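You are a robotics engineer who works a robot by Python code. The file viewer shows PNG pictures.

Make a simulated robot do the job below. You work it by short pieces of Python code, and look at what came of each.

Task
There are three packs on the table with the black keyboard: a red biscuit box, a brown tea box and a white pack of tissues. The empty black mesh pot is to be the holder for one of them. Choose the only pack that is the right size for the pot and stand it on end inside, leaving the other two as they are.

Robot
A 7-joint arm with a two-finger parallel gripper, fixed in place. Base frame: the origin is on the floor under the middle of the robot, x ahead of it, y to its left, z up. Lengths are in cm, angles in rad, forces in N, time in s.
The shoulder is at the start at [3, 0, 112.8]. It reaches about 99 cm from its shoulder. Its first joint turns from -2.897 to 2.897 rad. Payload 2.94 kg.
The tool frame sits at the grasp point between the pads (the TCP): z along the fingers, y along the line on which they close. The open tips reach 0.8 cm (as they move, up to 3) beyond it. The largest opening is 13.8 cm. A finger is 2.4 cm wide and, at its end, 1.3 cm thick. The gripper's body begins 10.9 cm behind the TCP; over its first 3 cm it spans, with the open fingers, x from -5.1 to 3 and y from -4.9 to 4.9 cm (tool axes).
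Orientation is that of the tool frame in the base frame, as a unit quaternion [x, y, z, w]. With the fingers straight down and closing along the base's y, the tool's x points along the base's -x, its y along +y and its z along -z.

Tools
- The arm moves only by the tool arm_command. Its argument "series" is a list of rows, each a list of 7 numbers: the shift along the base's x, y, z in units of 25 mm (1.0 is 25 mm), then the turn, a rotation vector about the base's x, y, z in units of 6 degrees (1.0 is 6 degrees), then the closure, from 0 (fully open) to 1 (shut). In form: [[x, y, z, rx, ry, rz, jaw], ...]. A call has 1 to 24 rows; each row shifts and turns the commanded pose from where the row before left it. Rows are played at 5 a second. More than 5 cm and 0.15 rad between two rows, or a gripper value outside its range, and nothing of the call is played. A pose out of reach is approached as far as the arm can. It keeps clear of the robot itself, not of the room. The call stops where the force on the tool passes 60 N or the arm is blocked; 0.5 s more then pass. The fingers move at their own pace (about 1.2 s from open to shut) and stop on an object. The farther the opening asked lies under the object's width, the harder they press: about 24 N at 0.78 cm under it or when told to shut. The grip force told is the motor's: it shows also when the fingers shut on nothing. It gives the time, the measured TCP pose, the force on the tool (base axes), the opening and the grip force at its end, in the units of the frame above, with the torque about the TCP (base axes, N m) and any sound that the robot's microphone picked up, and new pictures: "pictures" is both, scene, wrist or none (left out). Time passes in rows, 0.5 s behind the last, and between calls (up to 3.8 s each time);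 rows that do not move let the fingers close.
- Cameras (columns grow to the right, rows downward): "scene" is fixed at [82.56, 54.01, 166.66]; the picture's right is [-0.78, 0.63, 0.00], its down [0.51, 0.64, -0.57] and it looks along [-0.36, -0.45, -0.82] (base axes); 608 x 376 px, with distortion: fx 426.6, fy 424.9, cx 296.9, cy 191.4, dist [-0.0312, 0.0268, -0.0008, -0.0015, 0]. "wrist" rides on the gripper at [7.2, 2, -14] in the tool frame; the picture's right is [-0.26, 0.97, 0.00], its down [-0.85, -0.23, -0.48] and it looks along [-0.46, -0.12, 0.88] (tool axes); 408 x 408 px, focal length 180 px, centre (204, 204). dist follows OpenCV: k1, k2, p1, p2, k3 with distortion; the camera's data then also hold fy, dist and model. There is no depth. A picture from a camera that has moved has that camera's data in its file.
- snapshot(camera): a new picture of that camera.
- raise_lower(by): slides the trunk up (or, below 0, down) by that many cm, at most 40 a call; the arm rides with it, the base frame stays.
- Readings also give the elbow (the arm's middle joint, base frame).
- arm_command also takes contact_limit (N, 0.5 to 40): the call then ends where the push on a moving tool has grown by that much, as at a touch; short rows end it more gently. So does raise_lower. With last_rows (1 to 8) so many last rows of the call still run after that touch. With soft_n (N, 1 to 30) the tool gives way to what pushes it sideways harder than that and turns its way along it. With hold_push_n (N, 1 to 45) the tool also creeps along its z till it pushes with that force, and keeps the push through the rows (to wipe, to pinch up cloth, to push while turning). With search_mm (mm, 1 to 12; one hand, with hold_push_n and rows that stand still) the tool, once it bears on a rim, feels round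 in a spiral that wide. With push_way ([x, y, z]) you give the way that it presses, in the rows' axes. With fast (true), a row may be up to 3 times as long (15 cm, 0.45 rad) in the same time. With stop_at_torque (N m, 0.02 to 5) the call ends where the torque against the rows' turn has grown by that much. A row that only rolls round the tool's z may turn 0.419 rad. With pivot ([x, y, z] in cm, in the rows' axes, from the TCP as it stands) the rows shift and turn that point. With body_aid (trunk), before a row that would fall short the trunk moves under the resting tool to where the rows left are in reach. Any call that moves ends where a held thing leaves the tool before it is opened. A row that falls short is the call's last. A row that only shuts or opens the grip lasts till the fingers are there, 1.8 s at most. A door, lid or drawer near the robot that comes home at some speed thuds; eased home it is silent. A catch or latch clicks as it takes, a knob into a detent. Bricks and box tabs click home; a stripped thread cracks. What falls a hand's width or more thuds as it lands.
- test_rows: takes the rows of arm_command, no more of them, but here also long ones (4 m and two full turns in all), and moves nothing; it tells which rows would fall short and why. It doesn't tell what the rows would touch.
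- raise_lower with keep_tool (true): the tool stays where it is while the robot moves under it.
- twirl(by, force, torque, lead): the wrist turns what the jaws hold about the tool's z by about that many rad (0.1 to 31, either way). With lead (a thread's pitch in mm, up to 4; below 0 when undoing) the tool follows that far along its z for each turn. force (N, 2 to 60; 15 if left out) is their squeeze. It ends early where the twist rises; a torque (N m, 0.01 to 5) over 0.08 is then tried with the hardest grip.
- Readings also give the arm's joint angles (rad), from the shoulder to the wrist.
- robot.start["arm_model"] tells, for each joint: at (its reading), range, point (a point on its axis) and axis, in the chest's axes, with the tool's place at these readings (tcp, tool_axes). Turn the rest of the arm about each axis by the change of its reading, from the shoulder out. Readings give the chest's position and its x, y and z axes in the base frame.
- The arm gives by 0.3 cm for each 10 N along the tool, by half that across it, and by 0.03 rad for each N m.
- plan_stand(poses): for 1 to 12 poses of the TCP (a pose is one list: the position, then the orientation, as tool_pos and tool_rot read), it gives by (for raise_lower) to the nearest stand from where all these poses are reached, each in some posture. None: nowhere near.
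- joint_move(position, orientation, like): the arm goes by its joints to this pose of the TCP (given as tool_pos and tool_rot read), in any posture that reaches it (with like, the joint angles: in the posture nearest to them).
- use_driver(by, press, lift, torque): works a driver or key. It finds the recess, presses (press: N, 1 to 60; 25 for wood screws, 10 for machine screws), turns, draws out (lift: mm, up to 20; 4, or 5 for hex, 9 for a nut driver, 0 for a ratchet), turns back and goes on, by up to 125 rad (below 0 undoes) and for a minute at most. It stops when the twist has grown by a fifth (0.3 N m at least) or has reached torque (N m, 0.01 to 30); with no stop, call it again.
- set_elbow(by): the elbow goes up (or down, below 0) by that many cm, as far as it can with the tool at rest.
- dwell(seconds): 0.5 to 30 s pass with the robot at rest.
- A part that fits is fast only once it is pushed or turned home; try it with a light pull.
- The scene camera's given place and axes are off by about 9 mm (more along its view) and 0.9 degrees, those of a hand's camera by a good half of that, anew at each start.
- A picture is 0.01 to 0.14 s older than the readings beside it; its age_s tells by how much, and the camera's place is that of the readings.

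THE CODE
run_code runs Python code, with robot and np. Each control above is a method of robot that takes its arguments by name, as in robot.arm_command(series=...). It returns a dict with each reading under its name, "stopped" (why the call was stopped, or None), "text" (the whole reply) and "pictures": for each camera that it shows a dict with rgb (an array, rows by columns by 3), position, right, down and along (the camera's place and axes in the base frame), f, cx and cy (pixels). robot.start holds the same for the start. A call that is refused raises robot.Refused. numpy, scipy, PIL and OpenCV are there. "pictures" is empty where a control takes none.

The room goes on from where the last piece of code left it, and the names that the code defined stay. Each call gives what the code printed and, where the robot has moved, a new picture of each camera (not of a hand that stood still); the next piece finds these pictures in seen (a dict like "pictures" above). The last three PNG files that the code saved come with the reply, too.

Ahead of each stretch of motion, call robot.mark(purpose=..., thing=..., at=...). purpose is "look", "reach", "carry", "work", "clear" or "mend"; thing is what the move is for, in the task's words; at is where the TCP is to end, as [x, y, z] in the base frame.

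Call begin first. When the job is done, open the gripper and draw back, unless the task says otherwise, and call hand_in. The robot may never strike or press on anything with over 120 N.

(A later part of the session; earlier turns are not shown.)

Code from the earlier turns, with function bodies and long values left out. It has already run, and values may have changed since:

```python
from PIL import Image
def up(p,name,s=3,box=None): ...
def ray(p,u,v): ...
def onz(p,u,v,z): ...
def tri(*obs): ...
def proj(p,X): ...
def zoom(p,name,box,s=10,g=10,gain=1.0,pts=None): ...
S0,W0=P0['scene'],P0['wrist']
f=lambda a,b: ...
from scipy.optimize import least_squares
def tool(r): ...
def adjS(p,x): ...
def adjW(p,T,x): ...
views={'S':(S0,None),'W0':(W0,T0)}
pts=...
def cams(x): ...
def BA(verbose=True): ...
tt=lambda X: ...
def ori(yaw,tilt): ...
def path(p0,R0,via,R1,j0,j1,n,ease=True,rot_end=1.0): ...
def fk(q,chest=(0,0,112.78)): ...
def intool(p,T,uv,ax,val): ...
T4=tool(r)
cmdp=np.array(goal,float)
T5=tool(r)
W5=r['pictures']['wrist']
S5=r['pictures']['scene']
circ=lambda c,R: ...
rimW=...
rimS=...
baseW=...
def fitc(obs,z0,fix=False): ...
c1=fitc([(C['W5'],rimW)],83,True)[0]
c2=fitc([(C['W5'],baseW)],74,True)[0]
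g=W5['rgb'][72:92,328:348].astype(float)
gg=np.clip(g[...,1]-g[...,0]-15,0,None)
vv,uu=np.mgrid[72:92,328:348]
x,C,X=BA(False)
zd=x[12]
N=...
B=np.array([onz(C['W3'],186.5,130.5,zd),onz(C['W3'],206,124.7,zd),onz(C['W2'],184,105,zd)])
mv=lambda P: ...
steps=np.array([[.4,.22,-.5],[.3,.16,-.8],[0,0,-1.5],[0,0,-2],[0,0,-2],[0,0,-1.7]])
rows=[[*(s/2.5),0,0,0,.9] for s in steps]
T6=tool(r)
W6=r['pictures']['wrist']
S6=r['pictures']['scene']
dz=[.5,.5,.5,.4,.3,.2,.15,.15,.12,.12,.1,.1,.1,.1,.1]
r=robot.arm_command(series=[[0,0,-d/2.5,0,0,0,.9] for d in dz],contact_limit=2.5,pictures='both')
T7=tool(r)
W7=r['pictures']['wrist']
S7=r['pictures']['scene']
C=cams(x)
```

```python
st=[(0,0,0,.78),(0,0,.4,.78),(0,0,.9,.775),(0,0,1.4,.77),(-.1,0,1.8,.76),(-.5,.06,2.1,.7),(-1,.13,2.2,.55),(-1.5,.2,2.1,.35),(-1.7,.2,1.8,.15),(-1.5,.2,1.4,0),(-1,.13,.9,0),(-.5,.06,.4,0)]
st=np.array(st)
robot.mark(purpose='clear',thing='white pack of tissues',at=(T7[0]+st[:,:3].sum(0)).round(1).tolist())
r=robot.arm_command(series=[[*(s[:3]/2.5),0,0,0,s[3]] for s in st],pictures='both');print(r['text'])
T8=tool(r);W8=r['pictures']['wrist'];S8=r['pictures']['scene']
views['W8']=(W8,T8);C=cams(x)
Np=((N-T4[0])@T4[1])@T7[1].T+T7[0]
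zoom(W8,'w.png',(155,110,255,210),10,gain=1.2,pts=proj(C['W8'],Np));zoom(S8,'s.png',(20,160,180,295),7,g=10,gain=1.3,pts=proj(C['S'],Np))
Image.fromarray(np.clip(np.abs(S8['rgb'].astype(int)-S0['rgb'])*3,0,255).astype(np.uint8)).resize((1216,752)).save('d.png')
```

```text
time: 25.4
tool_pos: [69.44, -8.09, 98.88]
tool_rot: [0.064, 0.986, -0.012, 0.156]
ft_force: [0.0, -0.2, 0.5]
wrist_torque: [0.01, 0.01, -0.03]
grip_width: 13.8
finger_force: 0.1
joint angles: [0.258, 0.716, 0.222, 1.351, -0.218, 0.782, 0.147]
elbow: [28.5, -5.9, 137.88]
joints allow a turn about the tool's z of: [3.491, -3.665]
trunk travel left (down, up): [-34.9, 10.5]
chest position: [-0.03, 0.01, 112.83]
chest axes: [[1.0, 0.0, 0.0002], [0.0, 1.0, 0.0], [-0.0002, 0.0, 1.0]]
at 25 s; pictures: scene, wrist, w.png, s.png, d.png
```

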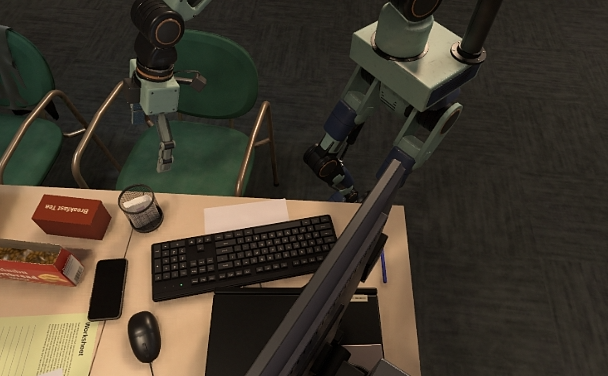

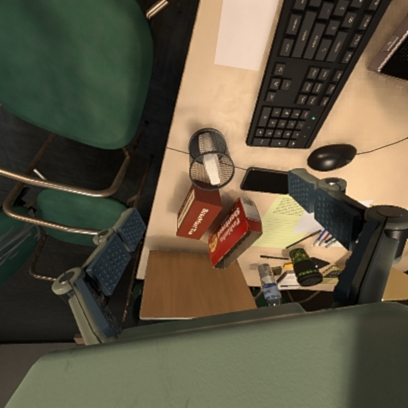

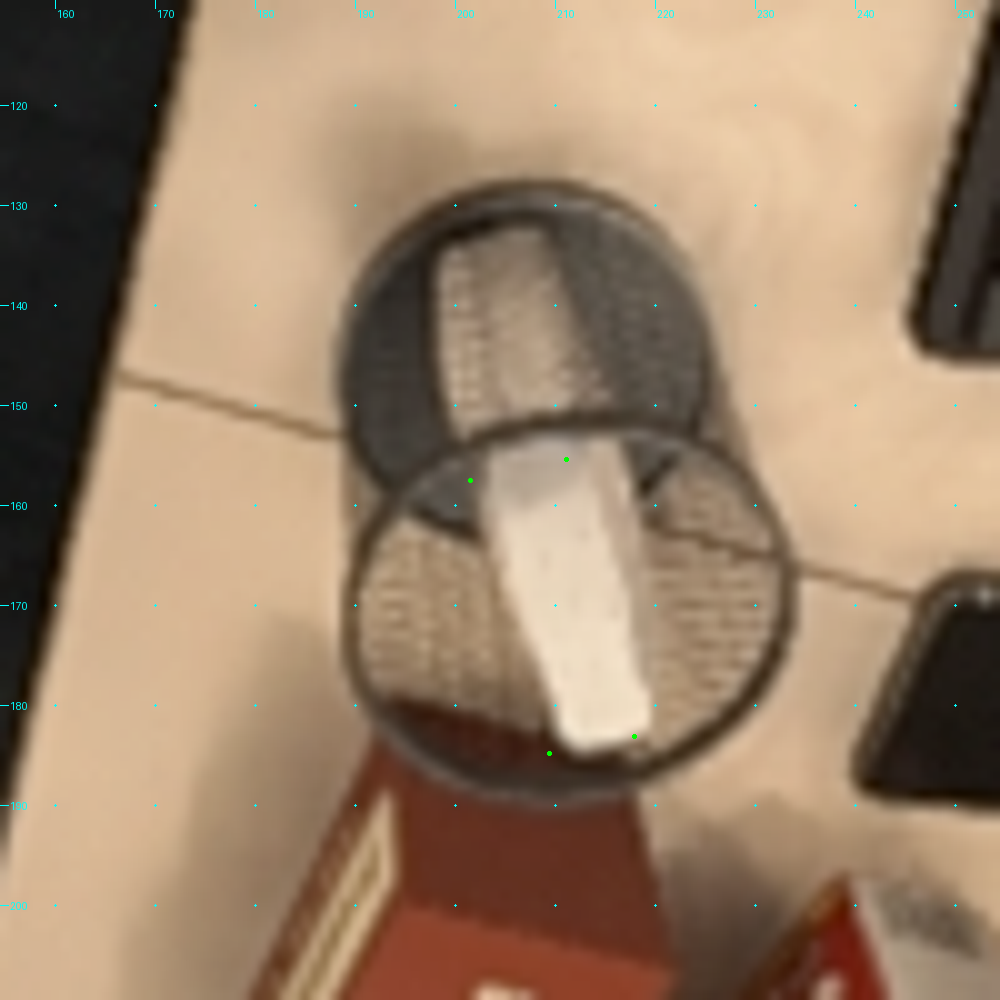

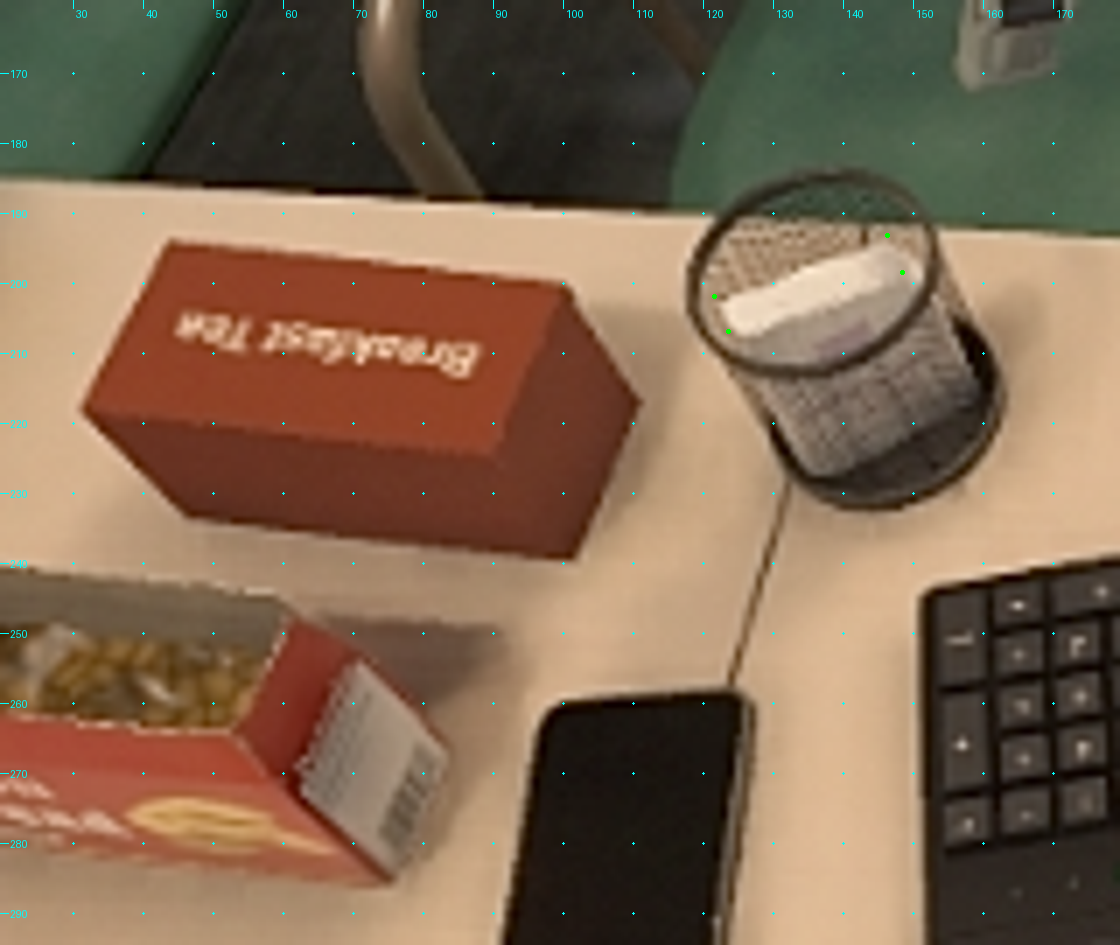

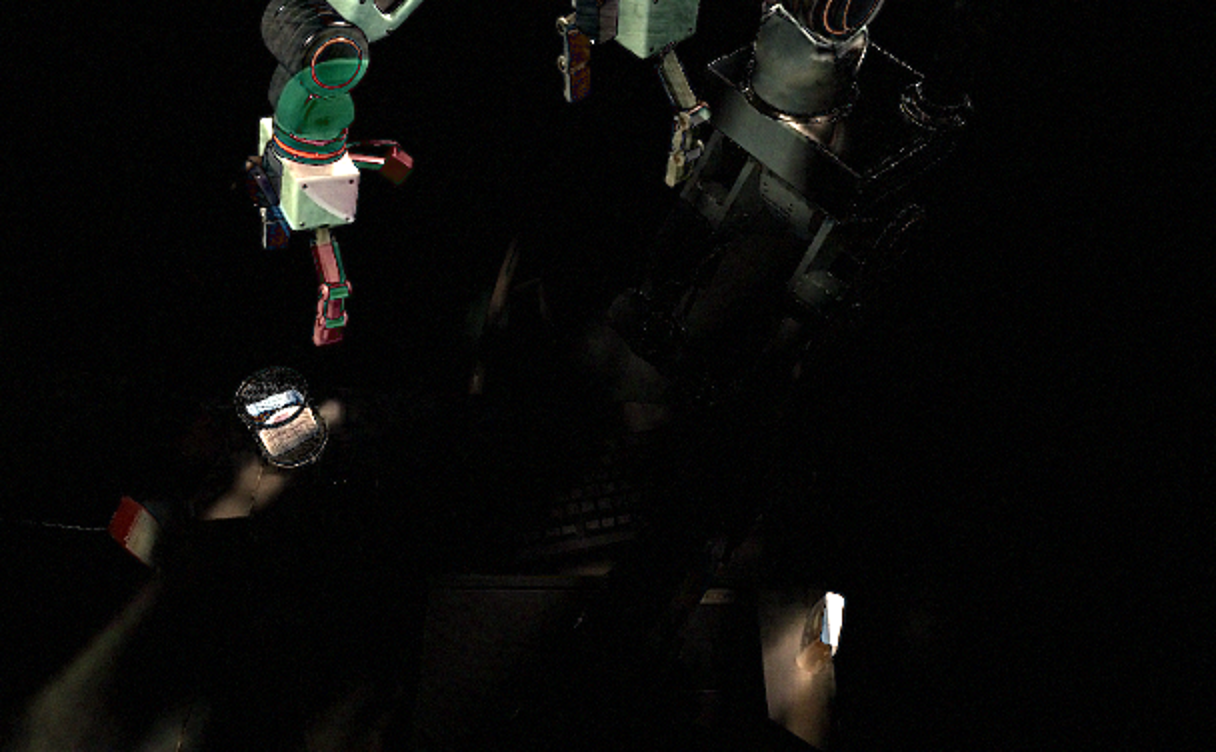

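Request:
hand_in()

```text
Handed in.
```

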